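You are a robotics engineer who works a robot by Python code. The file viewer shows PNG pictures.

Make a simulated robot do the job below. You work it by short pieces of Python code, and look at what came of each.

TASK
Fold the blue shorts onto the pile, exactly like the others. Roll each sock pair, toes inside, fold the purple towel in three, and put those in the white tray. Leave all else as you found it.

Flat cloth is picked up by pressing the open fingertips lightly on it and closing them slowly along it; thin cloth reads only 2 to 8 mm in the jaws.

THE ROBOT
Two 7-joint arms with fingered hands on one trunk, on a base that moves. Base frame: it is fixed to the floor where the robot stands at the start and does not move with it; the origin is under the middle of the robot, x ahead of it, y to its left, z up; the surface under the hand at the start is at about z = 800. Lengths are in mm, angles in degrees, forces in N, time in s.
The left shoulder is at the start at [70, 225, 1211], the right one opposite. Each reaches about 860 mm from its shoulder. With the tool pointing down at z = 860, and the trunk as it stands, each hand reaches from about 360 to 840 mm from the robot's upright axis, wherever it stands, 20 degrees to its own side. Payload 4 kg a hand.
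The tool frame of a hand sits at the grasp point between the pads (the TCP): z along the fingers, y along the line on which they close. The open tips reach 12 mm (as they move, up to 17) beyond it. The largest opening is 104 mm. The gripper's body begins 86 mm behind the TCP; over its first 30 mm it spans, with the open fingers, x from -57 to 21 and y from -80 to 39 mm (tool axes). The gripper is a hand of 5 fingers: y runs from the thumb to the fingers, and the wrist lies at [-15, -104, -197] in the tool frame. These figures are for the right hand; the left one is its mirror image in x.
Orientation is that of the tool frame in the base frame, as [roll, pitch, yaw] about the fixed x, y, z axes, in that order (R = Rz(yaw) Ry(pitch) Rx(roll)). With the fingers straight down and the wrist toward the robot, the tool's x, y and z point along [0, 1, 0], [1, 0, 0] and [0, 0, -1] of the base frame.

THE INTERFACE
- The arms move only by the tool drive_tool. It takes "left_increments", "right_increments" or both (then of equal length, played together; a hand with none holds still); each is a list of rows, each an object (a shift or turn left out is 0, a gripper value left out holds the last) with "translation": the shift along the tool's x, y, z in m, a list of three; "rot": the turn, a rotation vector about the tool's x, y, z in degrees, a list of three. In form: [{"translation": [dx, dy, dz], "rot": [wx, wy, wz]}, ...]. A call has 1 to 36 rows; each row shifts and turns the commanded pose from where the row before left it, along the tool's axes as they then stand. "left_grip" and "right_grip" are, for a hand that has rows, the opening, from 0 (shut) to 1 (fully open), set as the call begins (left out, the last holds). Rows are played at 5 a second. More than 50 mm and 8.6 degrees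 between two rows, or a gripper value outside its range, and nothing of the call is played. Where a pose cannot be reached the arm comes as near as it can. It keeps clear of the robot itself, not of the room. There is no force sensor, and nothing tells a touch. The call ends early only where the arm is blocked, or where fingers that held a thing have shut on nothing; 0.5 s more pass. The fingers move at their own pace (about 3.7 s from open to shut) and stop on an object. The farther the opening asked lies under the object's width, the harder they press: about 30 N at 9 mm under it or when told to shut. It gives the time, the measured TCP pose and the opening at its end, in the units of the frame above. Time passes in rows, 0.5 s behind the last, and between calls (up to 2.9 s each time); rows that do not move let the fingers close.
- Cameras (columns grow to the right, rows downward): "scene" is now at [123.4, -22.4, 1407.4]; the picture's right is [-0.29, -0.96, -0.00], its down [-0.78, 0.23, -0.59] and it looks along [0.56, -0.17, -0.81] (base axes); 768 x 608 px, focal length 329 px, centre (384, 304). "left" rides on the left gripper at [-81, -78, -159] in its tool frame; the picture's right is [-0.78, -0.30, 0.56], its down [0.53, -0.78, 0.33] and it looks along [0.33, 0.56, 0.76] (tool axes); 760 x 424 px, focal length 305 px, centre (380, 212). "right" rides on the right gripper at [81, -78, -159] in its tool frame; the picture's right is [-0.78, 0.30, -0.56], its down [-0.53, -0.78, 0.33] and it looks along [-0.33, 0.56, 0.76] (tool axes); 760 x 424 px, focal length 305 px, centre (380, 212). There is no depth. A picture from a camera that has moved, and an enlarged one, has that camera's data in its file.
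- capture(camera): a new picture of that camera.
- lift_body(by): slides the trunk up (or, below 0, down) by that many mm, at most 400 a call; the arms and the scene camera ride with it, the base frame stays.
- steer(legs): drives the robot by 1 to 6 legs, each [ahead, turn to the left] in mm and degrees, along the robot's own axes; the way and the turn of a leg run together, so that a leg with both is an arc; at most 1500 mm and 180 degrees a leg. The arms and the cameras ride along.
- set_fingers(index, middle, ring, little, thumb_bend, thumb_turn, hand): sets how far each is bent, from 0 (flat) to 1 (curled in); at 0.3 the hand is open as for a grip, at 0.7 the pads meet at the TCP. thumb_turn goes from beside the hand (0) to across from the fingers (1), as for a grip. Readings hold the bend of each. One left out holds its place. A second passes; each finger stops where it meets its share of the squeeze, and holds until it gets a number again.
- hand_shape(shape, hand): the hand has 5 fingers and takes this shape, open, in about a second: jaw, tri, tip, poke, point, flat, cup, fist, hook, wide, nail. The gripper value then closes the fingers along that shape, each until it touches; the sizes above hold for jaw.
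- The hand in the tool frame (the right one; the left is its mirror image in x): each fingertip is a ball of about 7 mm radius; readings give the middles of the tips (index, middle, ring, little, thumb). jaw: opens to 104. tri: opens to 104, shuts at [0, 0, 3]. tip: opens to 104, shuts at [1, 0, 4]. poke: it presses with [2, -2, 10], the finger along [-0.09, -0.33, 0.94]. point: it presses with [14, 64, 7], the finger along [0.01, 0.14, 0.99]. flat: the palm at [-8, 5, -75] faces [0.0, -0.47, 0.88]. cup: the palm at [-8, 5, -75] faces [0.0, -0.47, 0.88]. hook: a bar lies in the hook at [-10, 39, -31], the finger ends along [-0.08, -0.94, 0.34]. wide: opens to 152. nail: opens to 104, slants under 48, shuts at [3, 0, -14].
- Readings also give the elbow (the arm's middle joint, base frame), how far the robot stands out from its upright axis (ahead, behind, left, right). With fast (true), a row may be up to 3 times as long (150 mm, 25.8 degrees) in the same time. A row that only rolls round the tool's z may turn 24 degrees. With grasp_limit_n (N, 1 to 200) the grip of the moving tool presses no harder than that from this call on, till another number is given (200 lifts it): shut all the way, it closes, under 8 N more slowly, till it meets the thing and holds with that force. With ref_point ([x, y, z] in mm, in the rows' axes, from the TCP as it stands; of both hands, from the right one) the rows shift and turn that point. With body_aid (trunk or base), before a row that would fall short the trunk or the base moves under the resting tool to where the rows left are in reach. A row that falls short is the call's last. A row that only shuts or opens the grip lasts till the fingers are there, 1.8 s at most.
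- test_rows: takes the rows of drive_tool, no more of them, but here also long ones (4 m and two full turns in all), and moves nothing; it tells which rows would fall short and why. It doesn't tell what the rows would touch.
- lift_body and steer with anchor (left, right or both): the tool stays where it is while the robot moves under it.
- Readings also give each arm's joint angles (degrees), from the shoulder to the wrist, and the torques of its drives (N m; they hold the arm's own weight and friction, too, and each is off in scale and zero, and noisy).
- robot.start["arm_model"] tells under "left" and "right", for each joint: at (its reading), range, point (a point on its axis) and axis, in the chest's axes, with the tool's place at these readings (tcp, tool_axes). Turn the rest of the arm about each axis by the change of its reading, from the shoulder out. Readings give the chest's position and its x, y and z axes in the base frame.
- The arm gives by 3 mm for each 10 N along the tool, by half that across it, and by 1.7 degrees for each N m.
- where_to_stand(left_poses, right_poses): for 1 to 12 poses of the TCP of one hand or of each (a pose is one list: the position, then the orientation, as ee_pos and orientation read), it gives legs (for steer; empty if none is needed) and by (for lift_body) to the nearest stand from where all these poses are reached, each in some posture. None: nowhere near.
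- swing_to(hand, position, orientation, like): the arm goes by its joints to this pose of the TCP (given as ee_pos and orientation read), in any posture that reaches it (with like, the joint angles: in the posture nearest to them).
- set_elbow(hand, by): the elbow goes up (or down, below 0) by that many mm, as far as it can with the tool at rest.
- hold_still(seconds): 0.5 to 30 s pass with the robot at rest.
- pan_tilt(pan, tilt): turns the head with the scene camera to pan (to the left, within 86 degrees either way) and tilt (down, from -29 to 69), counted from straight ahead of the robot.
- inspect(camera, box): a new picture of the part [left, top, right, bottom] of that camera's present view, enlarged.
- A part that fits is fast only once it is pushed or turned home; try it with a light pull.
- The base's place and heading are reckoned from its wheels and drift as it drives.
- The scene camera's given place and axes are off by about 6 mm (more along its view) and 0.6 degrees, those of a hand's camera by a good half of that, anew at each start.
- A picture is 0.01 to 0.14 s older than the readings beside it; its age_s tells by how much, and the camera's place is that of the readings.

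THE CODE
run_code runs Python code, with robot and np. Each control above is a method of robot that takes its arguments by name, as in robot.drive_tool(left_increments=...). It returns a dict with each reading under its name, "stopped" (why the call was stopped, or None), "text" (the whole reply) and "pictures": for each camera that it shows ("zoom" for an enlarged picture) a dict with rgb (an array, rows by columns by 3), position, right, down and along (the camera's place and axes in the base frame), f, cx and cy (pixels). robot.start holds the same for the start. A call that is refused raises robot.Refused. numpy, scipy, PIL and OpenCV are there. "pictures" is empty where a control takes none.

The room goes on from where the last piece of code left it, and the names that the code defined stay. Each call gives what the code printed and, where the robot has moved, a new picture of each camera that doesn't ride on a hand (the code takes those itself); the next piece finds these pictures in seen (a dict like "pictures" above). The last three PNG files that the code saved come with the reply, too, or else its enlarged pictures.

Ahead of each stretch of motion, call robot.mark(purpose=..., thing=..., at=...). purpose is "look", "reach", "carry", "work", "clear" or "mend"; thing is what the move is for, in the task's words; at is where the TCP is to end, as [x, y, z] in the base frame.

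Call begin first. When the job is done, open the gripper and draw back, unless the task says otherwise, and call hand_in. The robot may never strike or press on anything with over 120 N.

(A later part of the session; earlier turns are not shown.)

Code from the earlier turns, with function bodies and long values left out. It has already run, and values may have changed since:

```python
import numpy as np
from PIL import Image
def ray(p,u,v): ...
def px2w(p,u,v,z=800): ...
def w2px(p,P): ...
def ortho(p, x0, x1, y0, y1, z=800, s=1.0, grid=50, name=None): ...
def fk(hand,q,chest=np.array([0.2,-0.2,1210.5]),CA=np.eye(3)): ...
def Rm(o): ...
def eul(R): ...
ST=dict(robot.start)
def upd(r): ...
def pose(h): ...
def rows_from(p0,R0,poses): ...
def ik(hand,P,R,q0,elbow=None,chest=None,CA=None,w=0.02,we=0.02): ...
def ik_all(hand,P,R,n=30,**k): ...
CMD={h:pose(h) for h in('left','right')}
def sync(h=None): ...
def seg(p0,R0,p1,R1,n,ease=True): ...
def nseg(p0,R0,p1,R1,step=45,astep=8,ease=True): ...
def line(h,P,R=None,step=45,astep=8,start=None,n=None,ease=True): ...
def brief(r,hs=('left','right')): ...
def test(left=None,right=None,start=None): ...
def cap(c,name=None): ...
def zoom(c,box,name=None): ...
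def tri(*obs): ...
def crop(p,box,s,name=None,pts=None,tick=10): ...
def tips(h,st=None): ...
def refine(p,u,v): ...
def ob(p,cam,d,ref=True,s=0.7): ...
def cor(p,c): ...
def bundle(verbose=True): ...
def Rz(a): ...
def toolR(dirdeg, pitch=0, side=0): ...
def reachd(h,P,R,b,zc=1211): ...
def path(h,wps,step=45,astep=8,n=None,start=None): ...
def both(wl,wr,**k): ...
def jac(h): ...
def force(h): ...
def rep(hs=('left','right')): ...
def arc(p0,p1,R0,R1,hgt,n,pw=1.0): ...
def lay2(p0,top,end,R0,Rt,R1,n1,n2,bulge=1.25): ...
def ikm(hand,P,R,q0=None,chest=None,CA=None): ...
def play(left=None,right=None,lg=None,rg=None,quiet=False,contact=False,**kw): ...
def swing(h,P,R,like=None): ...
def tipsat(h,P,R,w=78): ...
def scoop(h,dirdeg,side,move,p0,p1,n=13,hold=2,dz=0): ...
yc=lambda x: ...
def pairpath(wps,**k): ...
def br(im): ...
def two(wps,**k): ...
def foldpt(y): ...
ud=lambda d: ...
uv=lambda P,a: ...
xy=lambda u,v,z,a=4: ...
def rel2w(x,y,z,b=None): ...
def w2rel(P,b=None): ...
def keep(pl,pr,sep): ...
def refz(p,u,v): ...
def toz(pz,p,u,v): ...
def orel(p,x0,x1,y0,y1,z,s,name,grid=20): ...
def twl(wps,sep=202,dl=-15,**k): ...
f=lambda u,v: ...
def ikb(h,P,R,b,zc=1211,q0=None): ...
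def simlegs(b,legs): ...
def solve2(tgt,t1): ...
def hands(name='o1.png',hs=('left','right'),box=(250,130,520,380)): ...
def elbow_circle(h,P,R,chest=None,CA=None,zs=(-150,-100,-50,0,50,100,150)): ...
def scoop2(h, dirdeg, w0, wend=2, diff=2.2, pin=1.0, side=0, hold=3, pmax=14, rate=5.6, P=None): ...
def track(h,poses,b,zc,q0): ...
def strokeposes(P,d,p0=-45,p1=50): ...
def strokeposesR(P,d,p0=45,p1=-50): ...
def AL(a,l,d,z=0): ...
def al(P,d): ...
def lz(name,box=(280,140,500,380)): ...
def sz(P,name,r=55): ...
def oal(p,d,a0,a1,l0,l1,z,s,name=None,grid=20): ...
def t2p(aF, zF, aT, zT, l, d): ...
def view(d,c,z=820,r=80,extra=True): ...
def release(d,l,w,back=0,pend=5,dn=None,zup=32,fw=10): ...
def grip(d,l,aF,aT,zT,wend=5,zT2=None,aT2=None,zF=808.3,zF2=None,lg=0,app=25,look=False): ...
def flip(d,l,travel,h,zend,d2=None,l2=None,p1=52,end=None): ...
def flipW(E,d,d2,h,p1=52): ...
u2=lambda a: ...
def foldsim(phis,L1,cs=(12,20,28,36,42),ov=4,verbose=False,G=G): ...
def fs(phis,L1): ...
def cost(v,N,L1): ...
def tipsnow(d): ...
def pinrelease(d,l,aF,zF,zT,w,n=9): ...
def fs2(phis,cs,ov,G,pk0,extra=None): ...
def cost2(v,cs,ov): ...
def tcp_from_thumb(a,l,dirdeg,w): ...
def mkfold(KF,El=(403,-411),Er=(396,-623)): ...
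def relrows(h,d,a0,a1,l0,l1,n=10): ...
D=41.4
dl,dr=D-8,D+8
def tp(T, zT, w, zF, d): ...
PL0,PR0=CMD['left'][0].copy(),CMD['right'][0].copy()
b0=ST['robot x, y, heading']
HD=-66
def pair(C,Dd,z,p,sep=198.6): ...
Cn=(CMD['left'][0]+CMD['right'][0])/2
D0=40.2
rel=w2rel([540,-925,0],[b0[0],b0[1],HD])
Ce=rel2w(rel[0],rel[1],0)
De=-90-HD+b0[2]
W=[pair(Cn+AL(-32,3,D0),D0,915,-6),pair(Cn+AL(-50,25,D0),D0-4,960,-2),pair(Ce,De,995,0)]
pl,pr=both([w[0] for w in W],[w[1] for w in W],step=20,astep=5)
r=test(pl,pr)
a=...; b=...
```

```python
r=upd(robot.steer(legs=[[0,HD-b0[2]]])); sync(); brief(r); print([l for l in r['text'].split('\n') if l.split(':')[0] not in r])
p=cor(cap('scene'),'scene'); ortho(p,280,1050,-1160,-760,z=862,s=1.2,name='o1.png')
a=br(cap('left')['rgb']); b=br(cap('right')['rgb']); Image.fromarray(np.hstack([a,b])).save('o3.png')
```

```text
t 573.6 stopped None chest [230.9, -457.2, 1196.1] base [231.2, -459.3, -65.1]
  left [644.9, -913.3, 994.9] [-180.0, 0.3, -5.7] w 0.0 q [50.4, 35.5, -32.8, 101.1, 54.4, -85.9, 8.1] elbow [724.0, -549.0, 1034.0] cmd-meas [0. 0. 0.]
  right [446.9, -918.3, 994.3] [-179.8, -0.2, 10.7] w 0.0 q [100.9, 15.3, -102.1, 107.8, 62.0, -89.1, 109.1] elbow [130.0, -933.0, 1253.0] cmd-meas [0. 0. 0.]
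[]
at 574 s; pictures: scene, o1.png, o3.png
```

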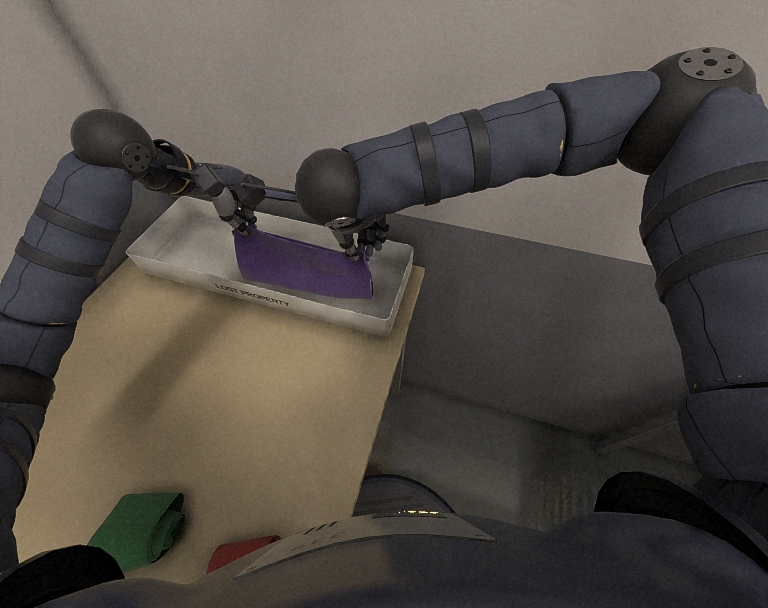

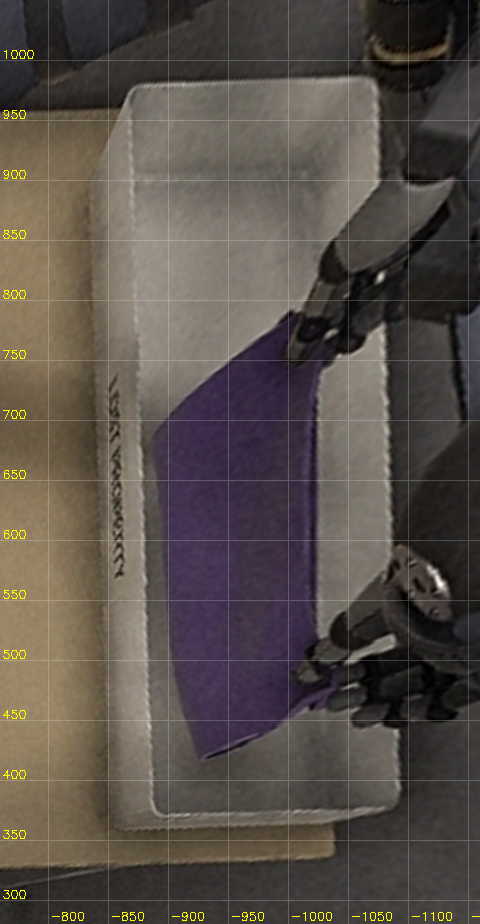

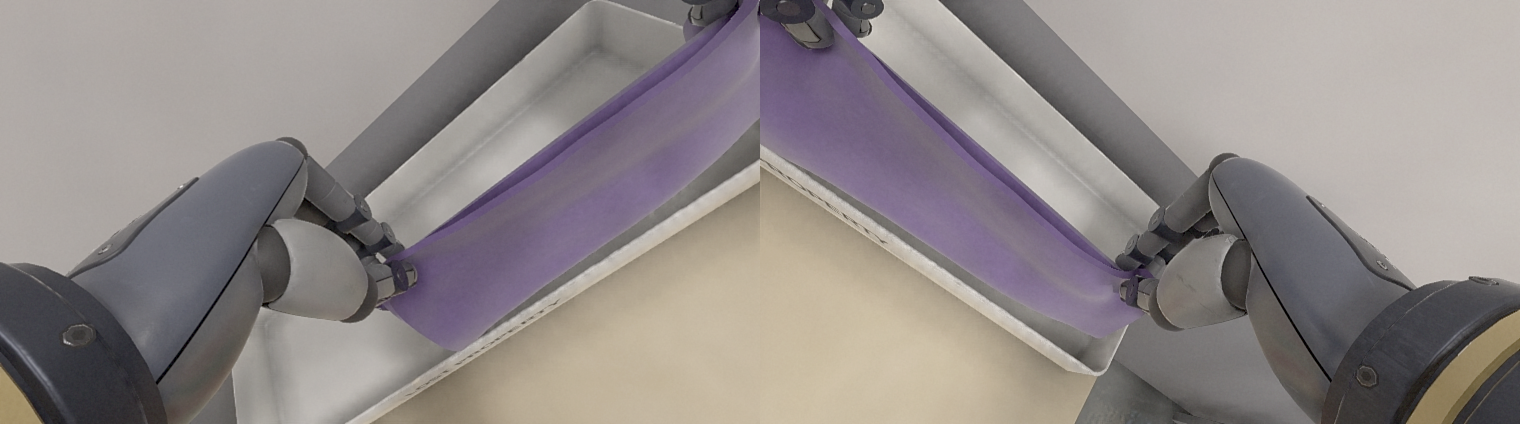

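```python
DT=-88.2
ps={c:cor(cap(c),c) for c in('scene','left','right')}
print(al(pose('left')[0],DT),al(pose('right')[0],DT))
ims=[br(oal(ps[c],DT,850,1140,300,1000,862,1.5,grid=50)) for c in ps]
Image.fromarray(np.vstack(ims)).save('o1.png')
ims=[br(oal(ps[c],DT,850,1140,300,1000,804,1.5,grid=50)) for c in ps]
Image.fromarray(np.vstack(ims)).save('o2.png')
z=zoom('scene',(215,200,425,345)); Image.fromarray(br(z['rgb'])).save('o3.png')
for c in ps: print(c,al(ps[c]['position'],DT),ps[c]['position'][2])
```

```text
[933.1 615.9] [931.9 417.8]
scene [581.5 256.3] 1399.4271174639398
left [847.1 551.2] 1148.8027417960034
right [842.3 484.1] 1153.9001131674222
at 574 s; pictures: o1.png, o2.png, o3.png
```

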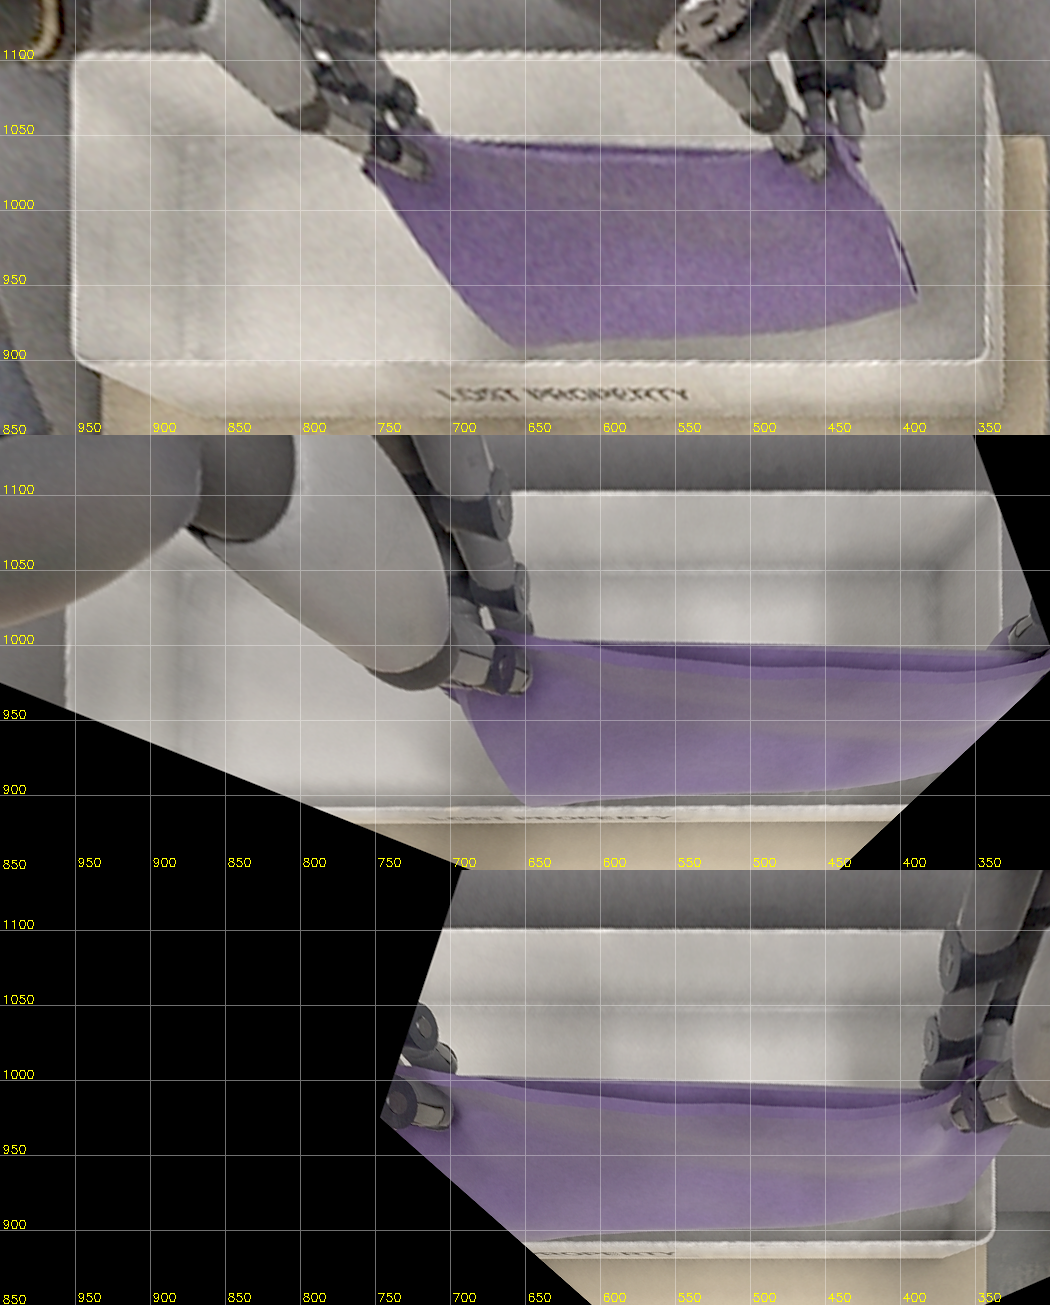

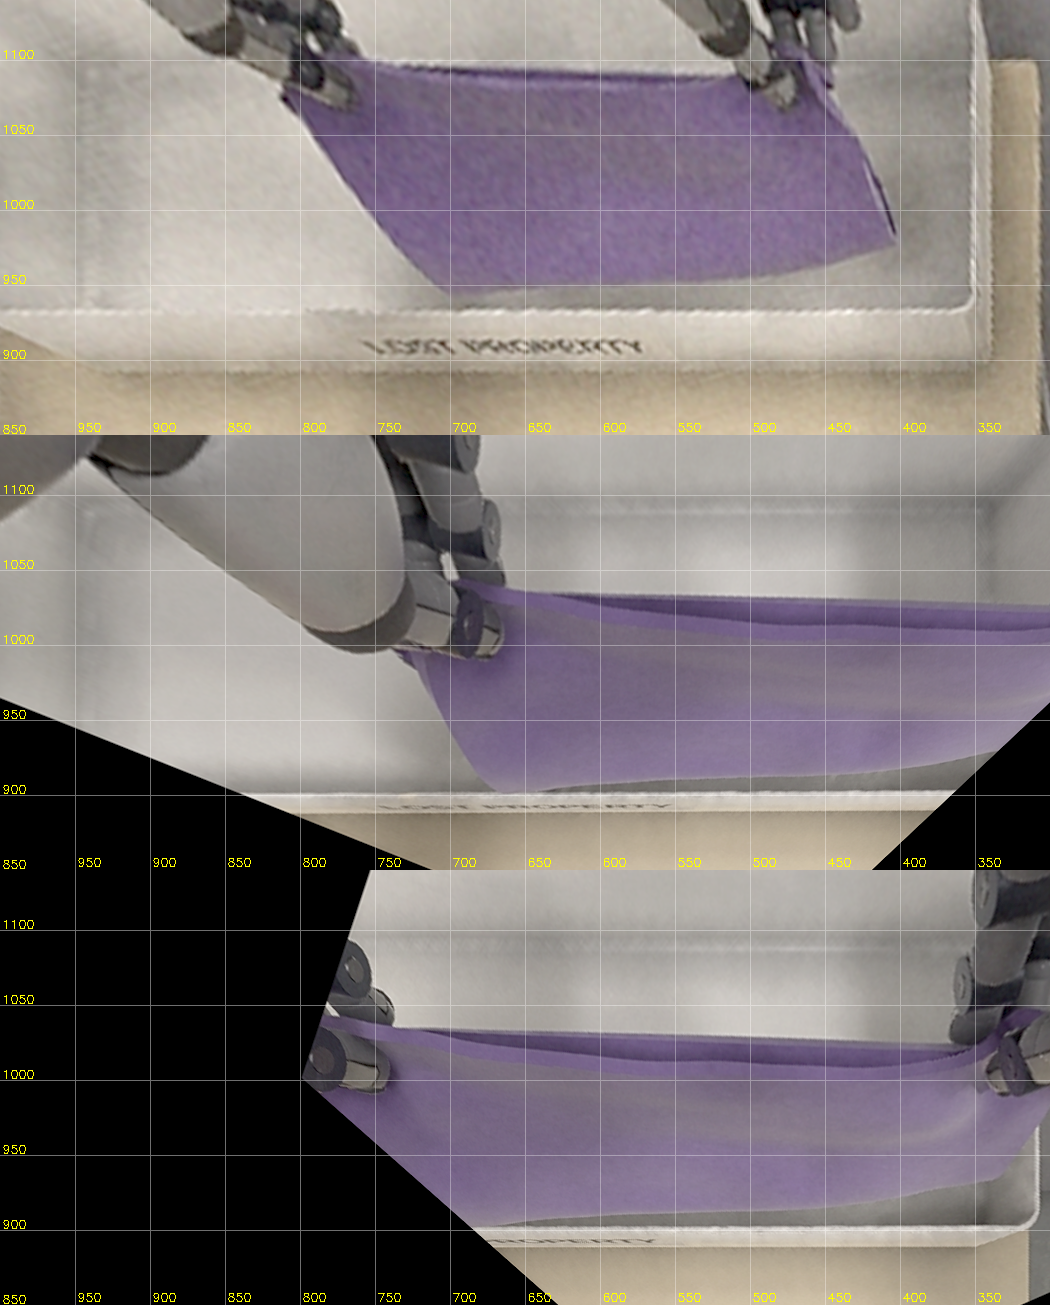

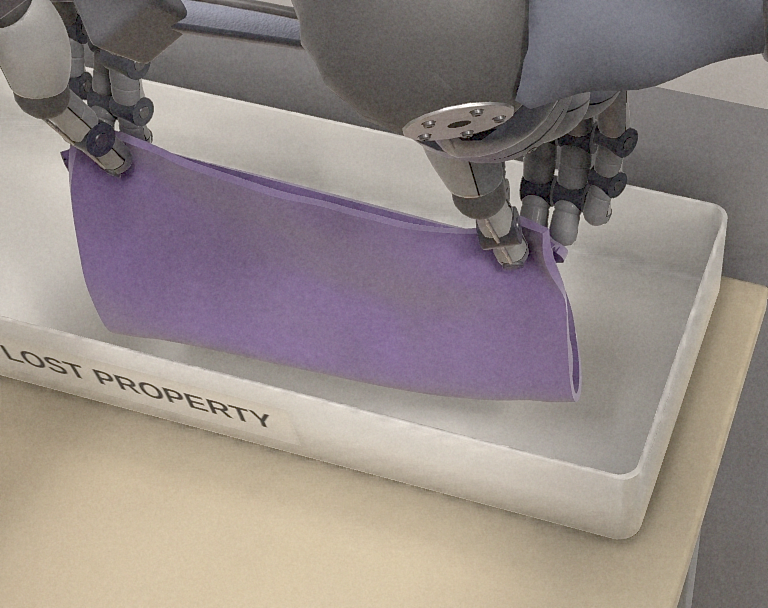

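```python
def tw(a,z,p,l=516): return pair(AL(a,l,DT),DT,z,p)
W=[tw(953,975,0),tw(950,915,0),tw(975,888,-2),tw(997,860,-3),tw(1008,840,-3)]
pl,pr=both([w[0] for w in W],[w[1] for w in W],step=18,astep=5)
r=test(pl,pr)
if 'every row' in r['text']:
    play(pl,pr); rep()
    ps={c:cor(cap(c),c) for c in('scene','left','right')}
    ims=[br(oal(ps[c],DT,850,1140,300,800,815,1.8,grid=50)) for c in ps]
    Image.fromarray(np.vstack(ims)).save('o1.png')
    sz(AL(985,516,DT,830),'o2.png',r=65)
    Image.fromarray(np.hstack([br(ps[c]['rgb']) for c in('left','right')])).save('o3.png')
```

```text
every row is in reach
left fingertips at the last pose, as now bent (base frame): [[641.0, -993.0, 835.0], [657.0, -988.0, 836.0], [675.0, -990.0, 840.0], [689.0, -994.0, 852.0], [642.0, -977.0, 837.0]]
right fingertips at the last pose, as now bent (base frame): [[453.0, -995.0, 836.0], [436.0, -1001.0, 834.0], [421.0, -1000.0, 840.0], [406.0, -1005.0, 852.0], [440.0, -983.0, 838.0]]
t 576.9 stopped None chest [230.7, -457.0, 1196.3] base [231.2, -459.3, -65.1]
  left [646.9, -987.8, 840.0] [-177.1, -0.1, -5.1] w 0.0 q [47.1, 23.4, -40.6, 73.8, 45.2, -66.8, -2.2] elbow [672.0, -588.0, 998.0] cmd-meas [-0.2 -0.4  0. ]
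  right [448.5, -994.3, 840.0] [-177.0, 0.2, 11.0] w 0.0 q [85.6, 15.0, -111.7, 88.6, 49.8, -71.0, 102.6] elbow [132.0, -936.0, 1164.0] cmd-meas [-0.3 -0.1  0. ]
left z [646.9, -987.8, 840.0] d [0.2 0.4 0. ] F [-3.2 -6.8 -2.5] w 0.0 tips [[-5.0, 6.1, 4.8], [9.5, -1.7, 3.6], [-6.4, -9.9, 3.6]]
right z [448.5, -994.3, 840.0] d [0.3 0.1 0. ] F [0.6 0.  3.6] w 0.0 tips [[8.3, 0.8, 3.1], [-11.7, 5.5, 5.1], [-4.7, -11.7, 4.2]]
at 577 s; pictures: scene, o1.png, o2.png, o3.png
```

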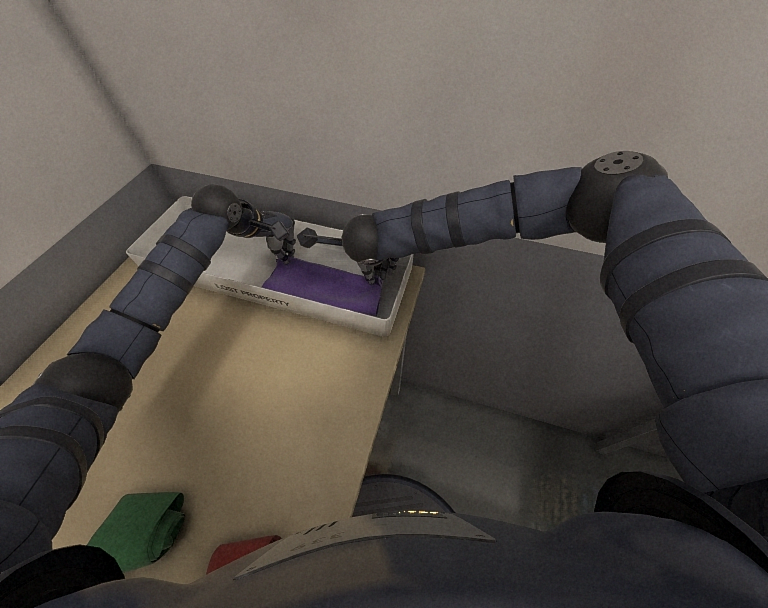

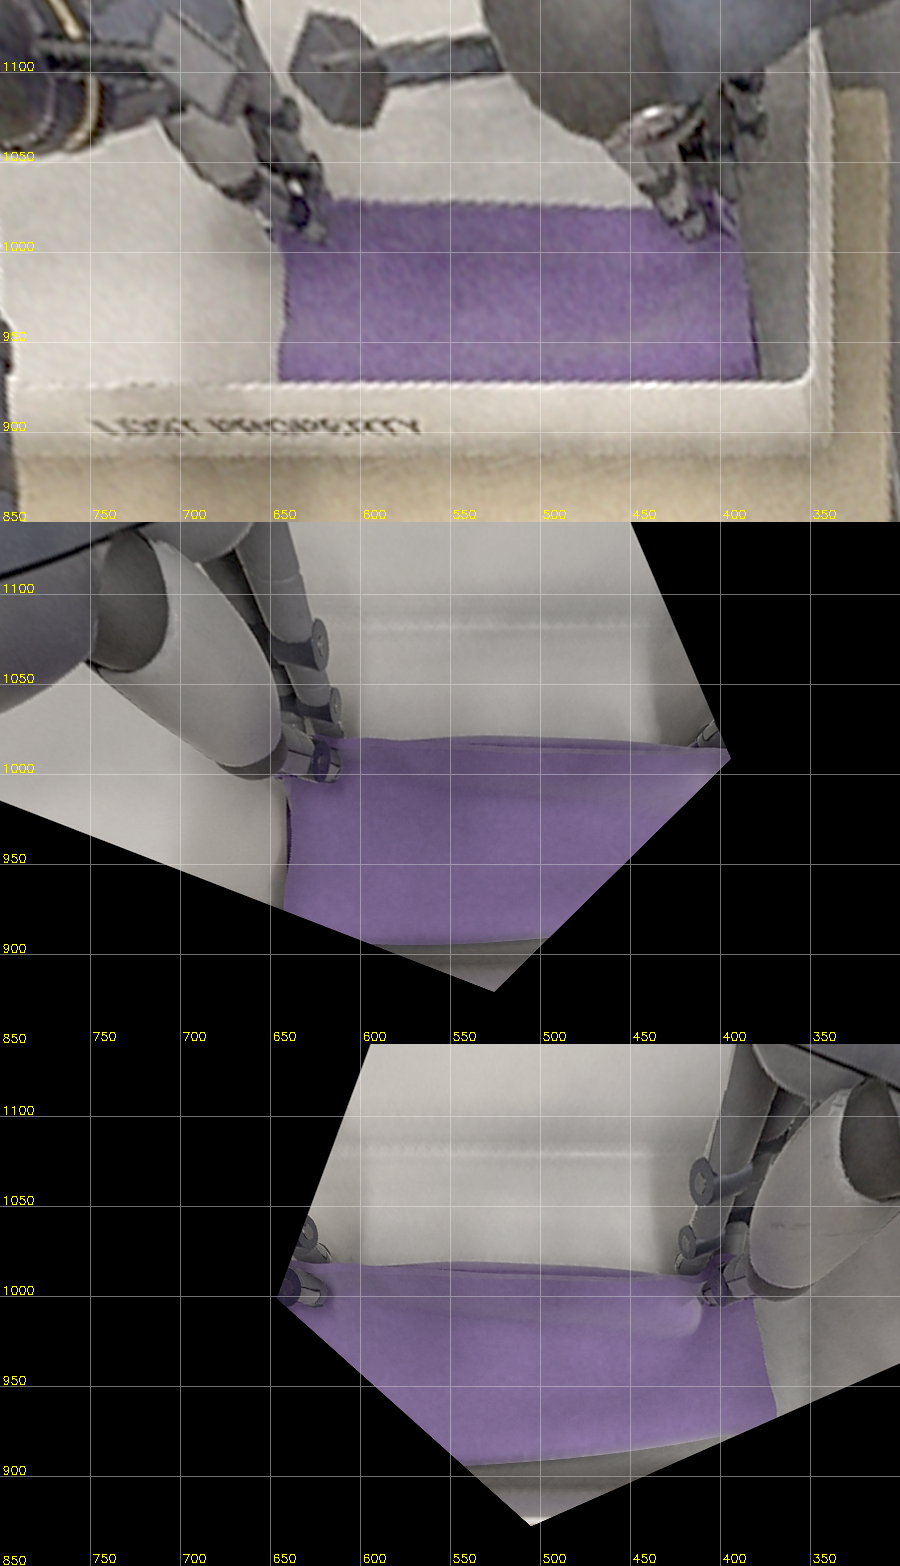

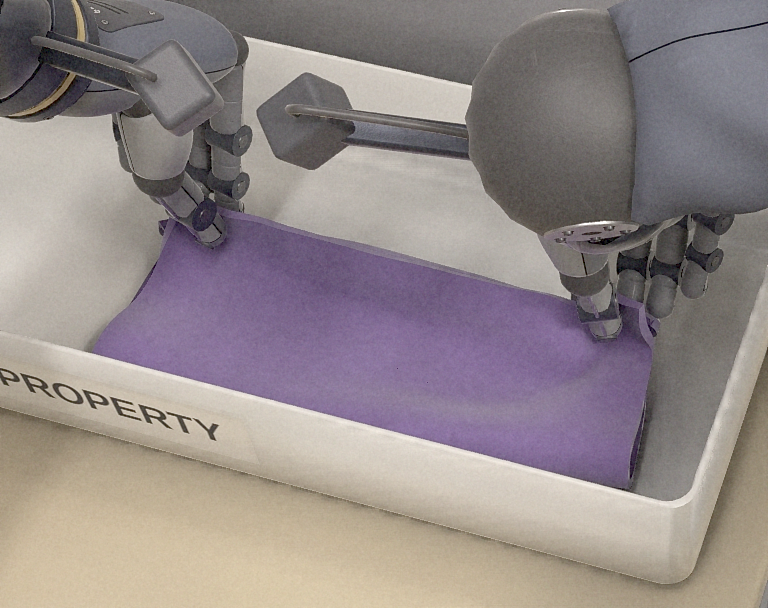

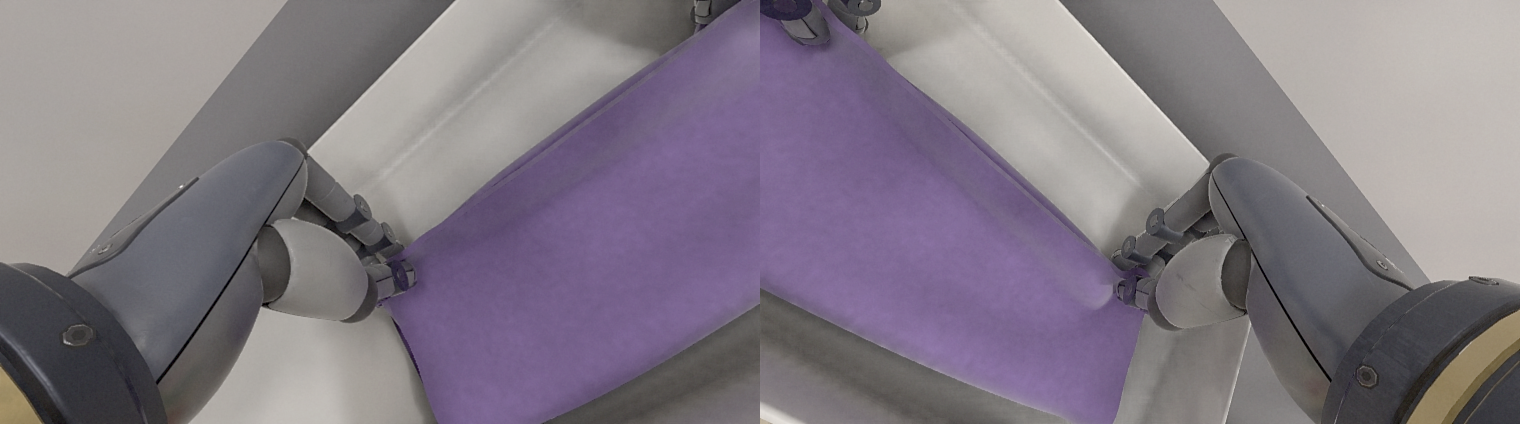

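```python
lL,lR=al(CMD['left'][0],DT)[1],al(CMD['right'][0],DT)[1]; dL,dR=DT-6.8,DT+9.2
pl=line('left',AL(1016,lL,DT,825),toolR(dL,-3),n=3); pr=line('right',AL(1021,lR,DT,825),toolR(dR,-3),n=3)
def rr(a0,l,d):
    out=[]
    for i in range(1,7):
        s=i/6; out.append((AL(a0+4*s,l,DT,825+7*s),toolR(d,-3+3*s)))
    return out
ql,qr=rr(1016,lL,dL),rr(1021,lR,dR)
r=test(pl+ql,pr+qr)
if 'every row' in r['text']:
    play(pl,pr,quiet=True)
    robot.mark(purpose='clear',thing='purple towel',at=[float(x) for x in ql[-1][0]])
    play(ql,qr,lg=32/104,rg=32/104); rep()
    sz(AL(985,516,DT,830),'o2.png',r=65)
    hands('o3.png',box=(230,90,560,400))
```

```text
every row is in reach
left fingertips at the last pose, as now bent (base frame): [[642.0, -1005.0, 828.0], [657.0, -1000.0, 829.0], [675.0, -1001.0, 833.0], [690.0, -1006.0, 845.0], [642.0, -989.0, 829.0]]
right fingertips at the last pose, as now bent (base frame): [[457.0, -1011.0, 829.0], [438.0, -1018.0, 827.0], [421.0, -1016.0, 832.0], [407.0, -1021.0, 844.0], [442.0, -1000.0, 828.0]]
t 579.6 stopped None chest [230.9, -457.0, 1196.3] base [231.2, -459.3, -65.1]
  left [647.2, -1000.0, 832.4] [180.0, 0.2, -5.0] w 34.0 q [46.4, 22.4, -40.1, 71.6, 45.1, -62.5, -3.7] elbow [667.0, -589.0, 994.0] cmd-meas [-0.2 -0.2 -0.4]
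  right [449.0, -1010.9, 832.3] [-179.9, 0.2, 11.0] w 34.5 q [84.5, 14.9, -112.4, 86.7, 45.9, -69.9, 103.3] elbow [133.0, -935.0, 1158.0] cmd-meas [-0.3 -0.5 -0.3]
left z [647.2, -1000.0, 832.4] d [0.2 0.2 0.4] F [-1.5 -3.6 -1.6] w 34.0 tips [[-5.9, 23.6, 3.9], [11.1, 23.6, 4.4], [0.6, -27.3, 3.5]]
right z [449.0, -1010.9, 832.3] d [0.3 0.5 0.3] F [ 1.9 -0.8  0.6] w 34.5 tips [[6.0, 23.1, 3.7], [-11.1, 22.4, 3.3], [0.3, -27.5, 2.4]]
at 580 s; pictures: scene, o2.png, o3.png
```

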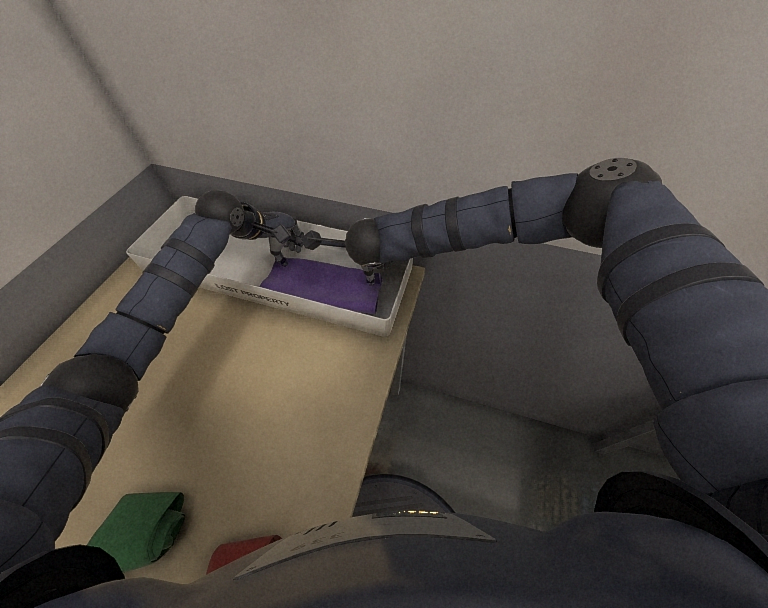

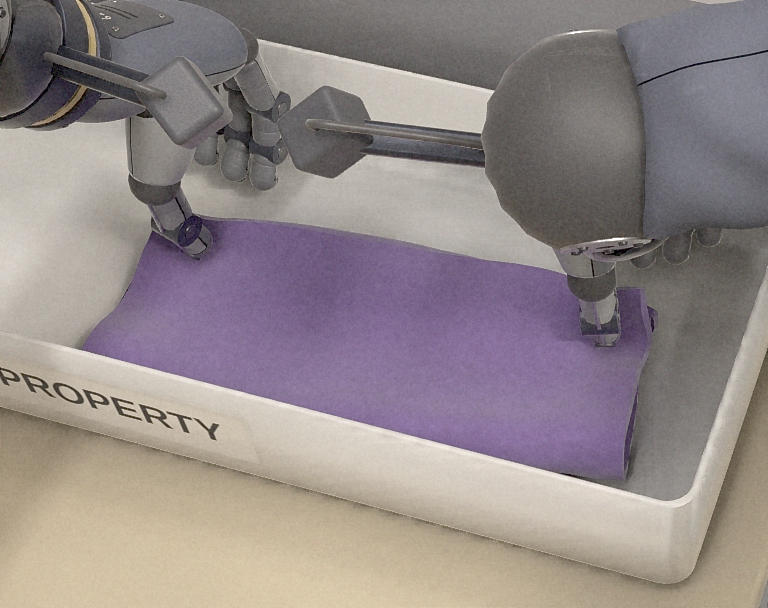

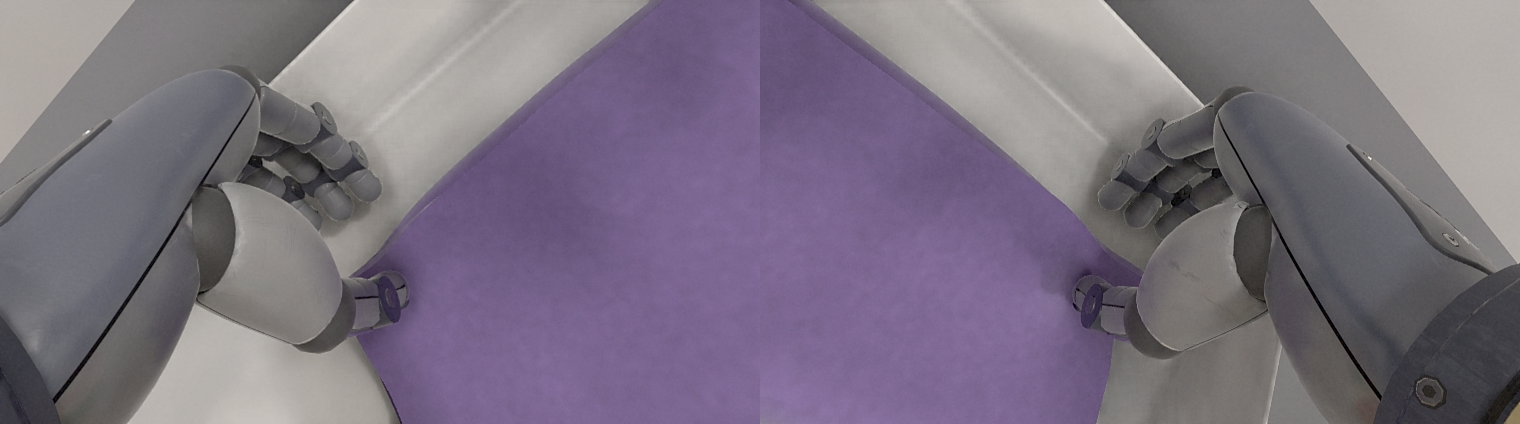

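```python
W1=[(AL(1021,lL,DT,865),toolR(dL,0)),(AL(1005,lL+5,DT,920),toolR(dL,0))]
W2=[(AL(1025,lR,DT,865),toolR(dR,0)),(AL(1005,lR-5,DT,920),toolR(dR,0))]
pl,pr=both(W1,W2,step=20)
r=test(pl,pr)
if 'every row' in r['text']:
    play(pl,pr)
    ps={c:cor(cap(c),c) for c in('scene','left','right')}
    ims=[br(oal(ps[c],DT,860,1100,320,720,818,2.0,grid=20)) for c in ps]
    Image.fromarray(np.vstack(ims)).save('o1.png')
    sz(AL(985,516,DT,820),'o2.png',r=60)
    Image.fromarray(np.hstack([br(ps[c]['rgb']) for c in('left','right')])).save('o3.png')
```

```text
every row is in reach
left fingertips at the last pose, as now bent (base frame): [[644.0, -1008.0, 917.0], [661.0, -1009.0, 917.0], [678.0, -1011.0, 921.0], [692.0, -1014.0, 933.0], [654.0, -961.0, 918.0]]
right fingertips at the last pose, as now bent (base frame): [[453.0, -1013.0, 916.0], [437.0, -1016.0, 916.0], [421.0, -1019.0, 920.0], [406.0, -1024.0, 932.0], [438.0, -968.0, 916.0]]
t 581.8 stopped None chest [230.8, -457.0, 1196.5] base [231.2, -459.3, -65.1]
  left [651.5, -984.3, 920.9] [180.0, 0.2, -5.0] w 34.0 q [51.0, 26.5, -37.8, 81.9, 48.1, -74.0, 0.8] elbow [691.0, -588.0, 1020.0] cmd-meas [ 0.1 -0.7 -0.9]
  right [442.8, -991.4, 919.6] [180.0, 0.2, 11.0] w 31.0 q [94.0, 17.9, -108.9, 97.0, 53.6, -77.3, 102.8] elbow [117.0, -941.0, 1212.0] cmd-meas [ 0.3 -0.2  0.4]
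at 582 s; pictures: scene, o1.png, o2.png, o3.png
```

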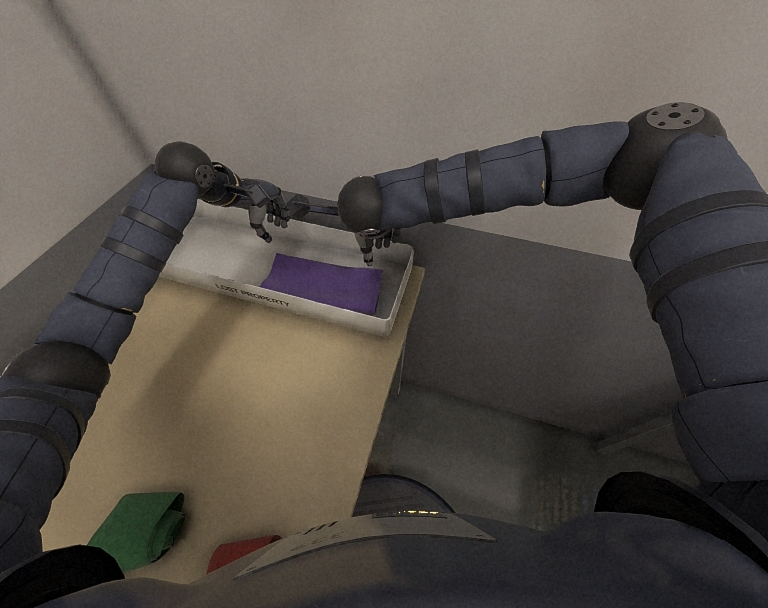

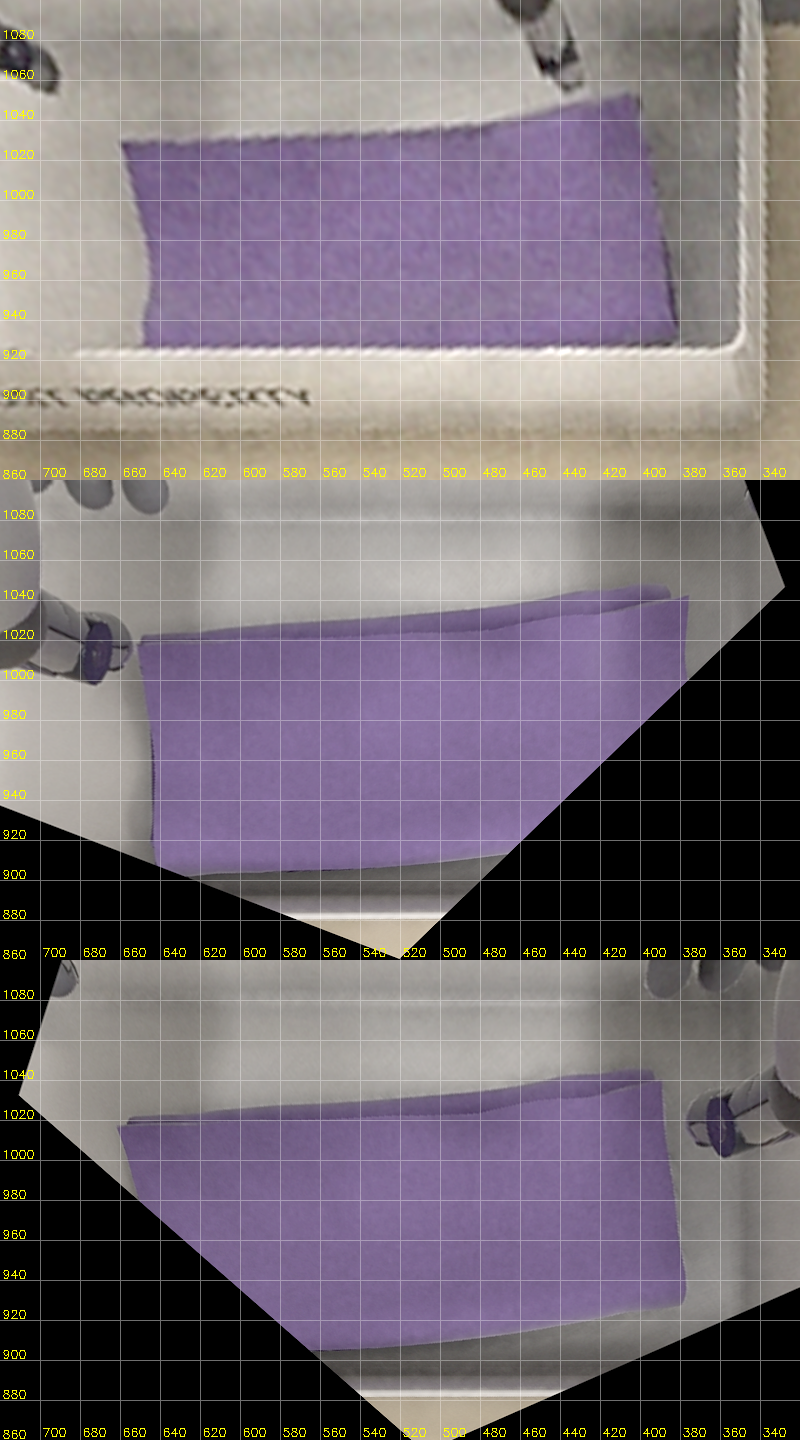

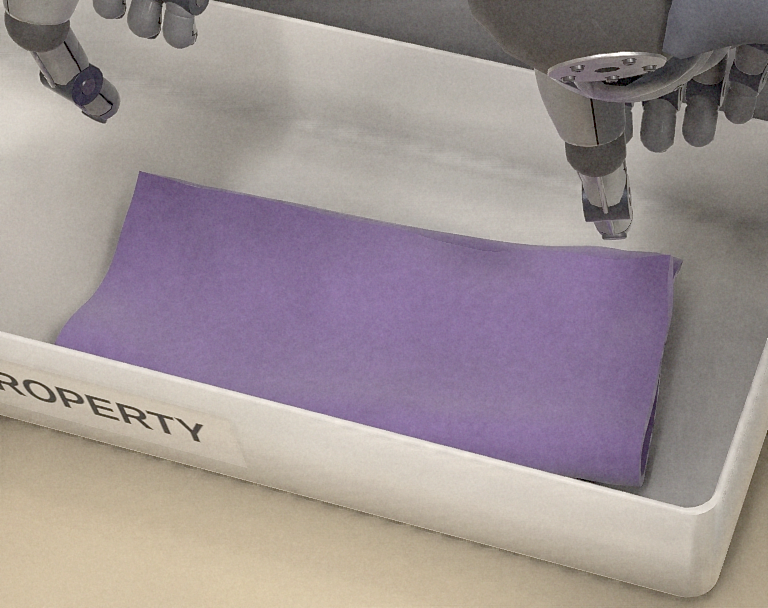

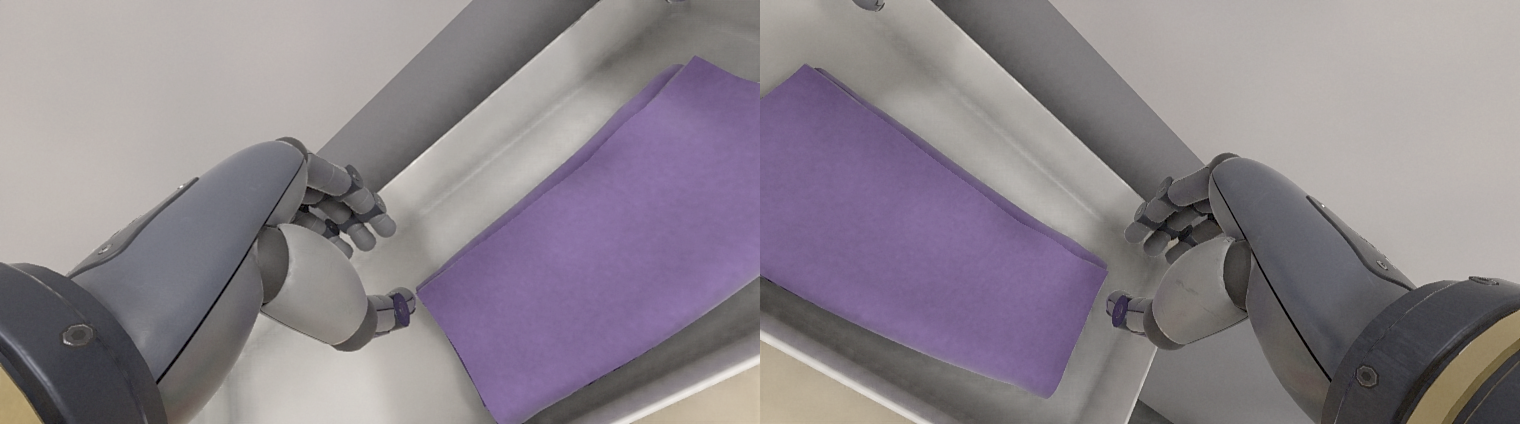

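```python
z=zoom('scene',(75,465,215,585)); Image.fromarray(br(z['rgb'])).save('o1.png')
p=cor(cap('scene'),'scene'); ortho(p,330,720,-600,-330,z=830,s=2.4,name='o2.png',grid=20);
print(ST['chest position'],ST['trunk travel left (down, up)'])
```

```text
[230.8, -457.0, 1196.5] [-691.0, 249.0]
at 582 s; pictures: o1.png, o2.png
```

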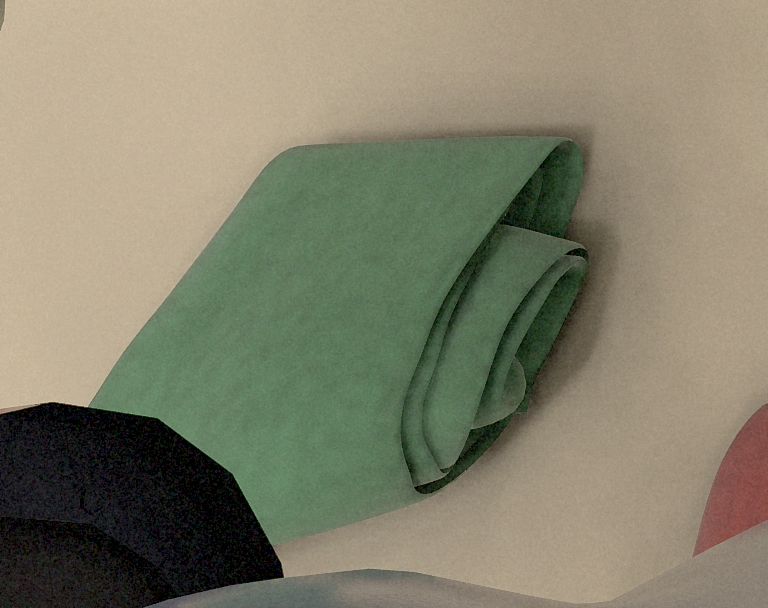

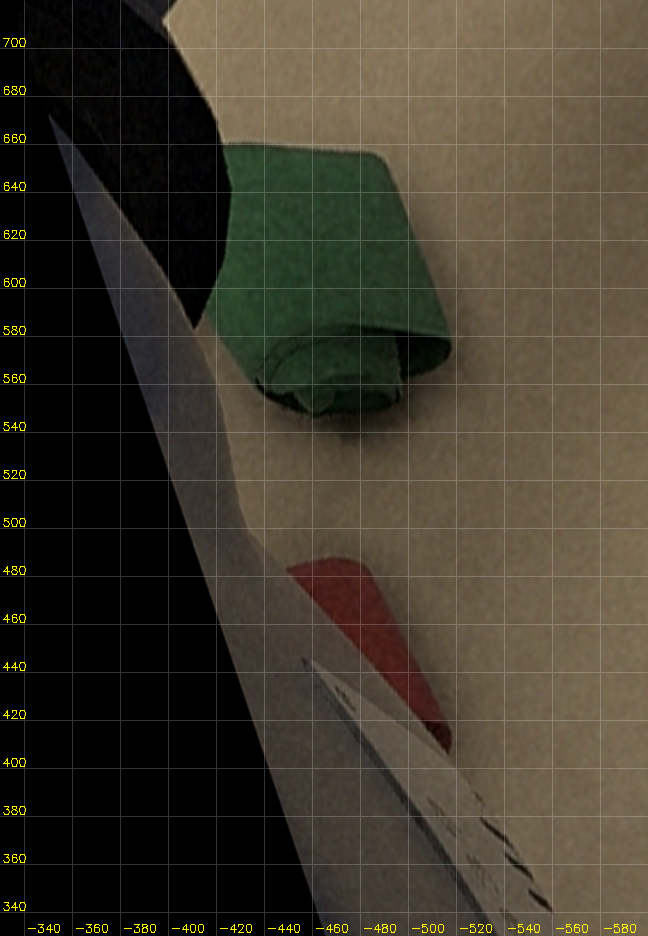

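```python
b0=ST['robot x, y, heading']
for L,T in((-330,29),(-340,35),(-360,30)):
    S1=simlegs(b0,[[L,T]]); print('S1',S1)
    print('  green',ikb('left',[612,-460,812],toolR(-68),S1,1196,ST['left_joint angles']))
    print('  red',ikb('right',[428,-458,812],toolR(-58),S1,1196,ST['right_joint angles']))
    print('  hands after',rel2w(*w2rel(pose('left')[0]),S1.tolist()),rel2w(*w2rel(pose('right')[0]),S1.tolist()))
for S2 in([265,-585,-42],[265,-620,-35],[270,-540,-45]):
    print('S2',S2)
    for z in(817,930):
        print('  green',ikb('left',[880,-965,z],toolR(-72),S2,1196,ST['left_joint angles']),'  red',ikb('right',[745,-970,z],toolR(-65),S2,1196,ST['right_joint angles']))
```

```text
S1 [  24.  -207.   -36.1]
  green ([40, 26, -41, 82, 43, -62, 0], 0.0, [457, -77, 973], 49)
  red ([81, 2, -115, 97, 46, -88, 128], 0.0, [213, -619, 1139], 25)
  hands after [ 646.1 -462.4  920.9] [ 467.  -569.8  919.6]
S1 [   5.5 -212.1  -30.1]
  green ([45, 18, -43, 72, 45, -61, -7], 0.0, [429, -91, 983], 41)
  red ([84, 6, -117, 98, 49, -86, 132], 0.0, [228, -620, 1152], 29)
  hands after [ 650.9 -401.1  920.9] [ 484.  -526.6  919.6]
S1 [   2.9 -186.3  -35.1]
  green ([44, 21, -42, 72, 45, -61, -5], 0.0, [439, -85, 984], 44)
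  red ([80, 5, -113, 93, 45, -86, 123], 0.0, [190, -606, 1132], 28)
  hands after [ 629.4 -430.8  920.9] [ 452.2 -541.3  919.6]
S2 [265, -585, -42]
  green ([53, 15, -41, 54, 46, -57, -10], 0.0, [712, -589, 1012], 38)   red ([70, 1, -93, 66, 35, -81, 97], 0.0, [406, -995, 1081], 24)
  green ([60, 18, -40, 64, 47, -70, -4], 0.0, [736, -588, 1048], 41)   red ([87, 3, -99, 75, 53, -86, 100], 0.0, [413, -1018, 1178], 26)
S2 [265, -620, -35]
  green ([54, 10, -43, 52, 47, -57, -14], 0.0, [699, -597, 1013], 33)   red ([78, 7, -106, 76, 46, -82, 112], 0.0, [446, -1044, 1122], 30)
  green ([61, 12, -42, 63, 48, -70, -7], 0.0, [723, -594, 1049], 35)   red ([94, 8, -108, 85, 61, -85, 112], 0.0, [446, -1056, 1216], 30)
S2 [270, -540, -45]
  green ([56, 12, -41, 46, 45, -54, -10], 0.0, [714, -588, 1026], 35)   red ([71, 0, -93, 60, 36, -76, 92], 0.0, [394, -954, 1085], 23)
  green ([62, 15, -40, 57, 46, -68, -4], 0.0, [737, -585, 1060], 38)   red ([84, 3, -94, 70, 48, -84, 91], 0.0, [394, -979, 1160], 26)
at 582 s; pictures: none, as the robot has not moved
```

```python
robot.mark(purpose='reach',thing='rolled sock pairs',at=[612,-460,815])
r=upd(robot.steer(legs=[[-350,32]])); sync(); brief(r); print([l for l in r['text'].split('\n') if l.split(':')[0] not in r])
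ps={c:cor(cap(c),c) for c in('scene','left','right')}
ims=[br(ortho(ps[c],320,720,-600,-340,z=825,s=1.9,grid=20)) for c in ps]
Image.fromarray(np.hstack(ims)).save('o1.png')
sz([520,-460,825],'o2.png',r=65)
Image.fromarray(np.hstack([br(ps[c]['rgb']) for c in('left','right')])).save('o3.png')
for c in ps: print(c,ps[c]['position'])
```

```text
t 584.4 stopped None chest [7.1, -196.5, 1196.5] base [9.2, -196.2, -35.2]
  left [634.4, -445.0, 920.6] [180.0, 0.2, 24.8] w 34.0 q [51.0, 26.5, -37.8, 81.8, 48.1, -74.0, 0.7] elbow [472.0, -82.0, 1019.0] cmd-meas [0. 0. 0.]
  right [456.7, -554.6, 919.9] [180.0, 0.2, 40.8] w 31.0 q [93.9, 17.8, -108.8, 97.0, 53.7, -77.3, 102.7] elbow [149.0, -673.0, 1212.0] cmd-meas [0. 0. 0.]
[]
scene [ 102.6 -275.2 1399.9]
left [ 533.9 -407.1 1074.6]
right [ 466.1 -442.7 1078.8]
at 584 s; pictures: scene, o1.png, o2.png, o3.png
```

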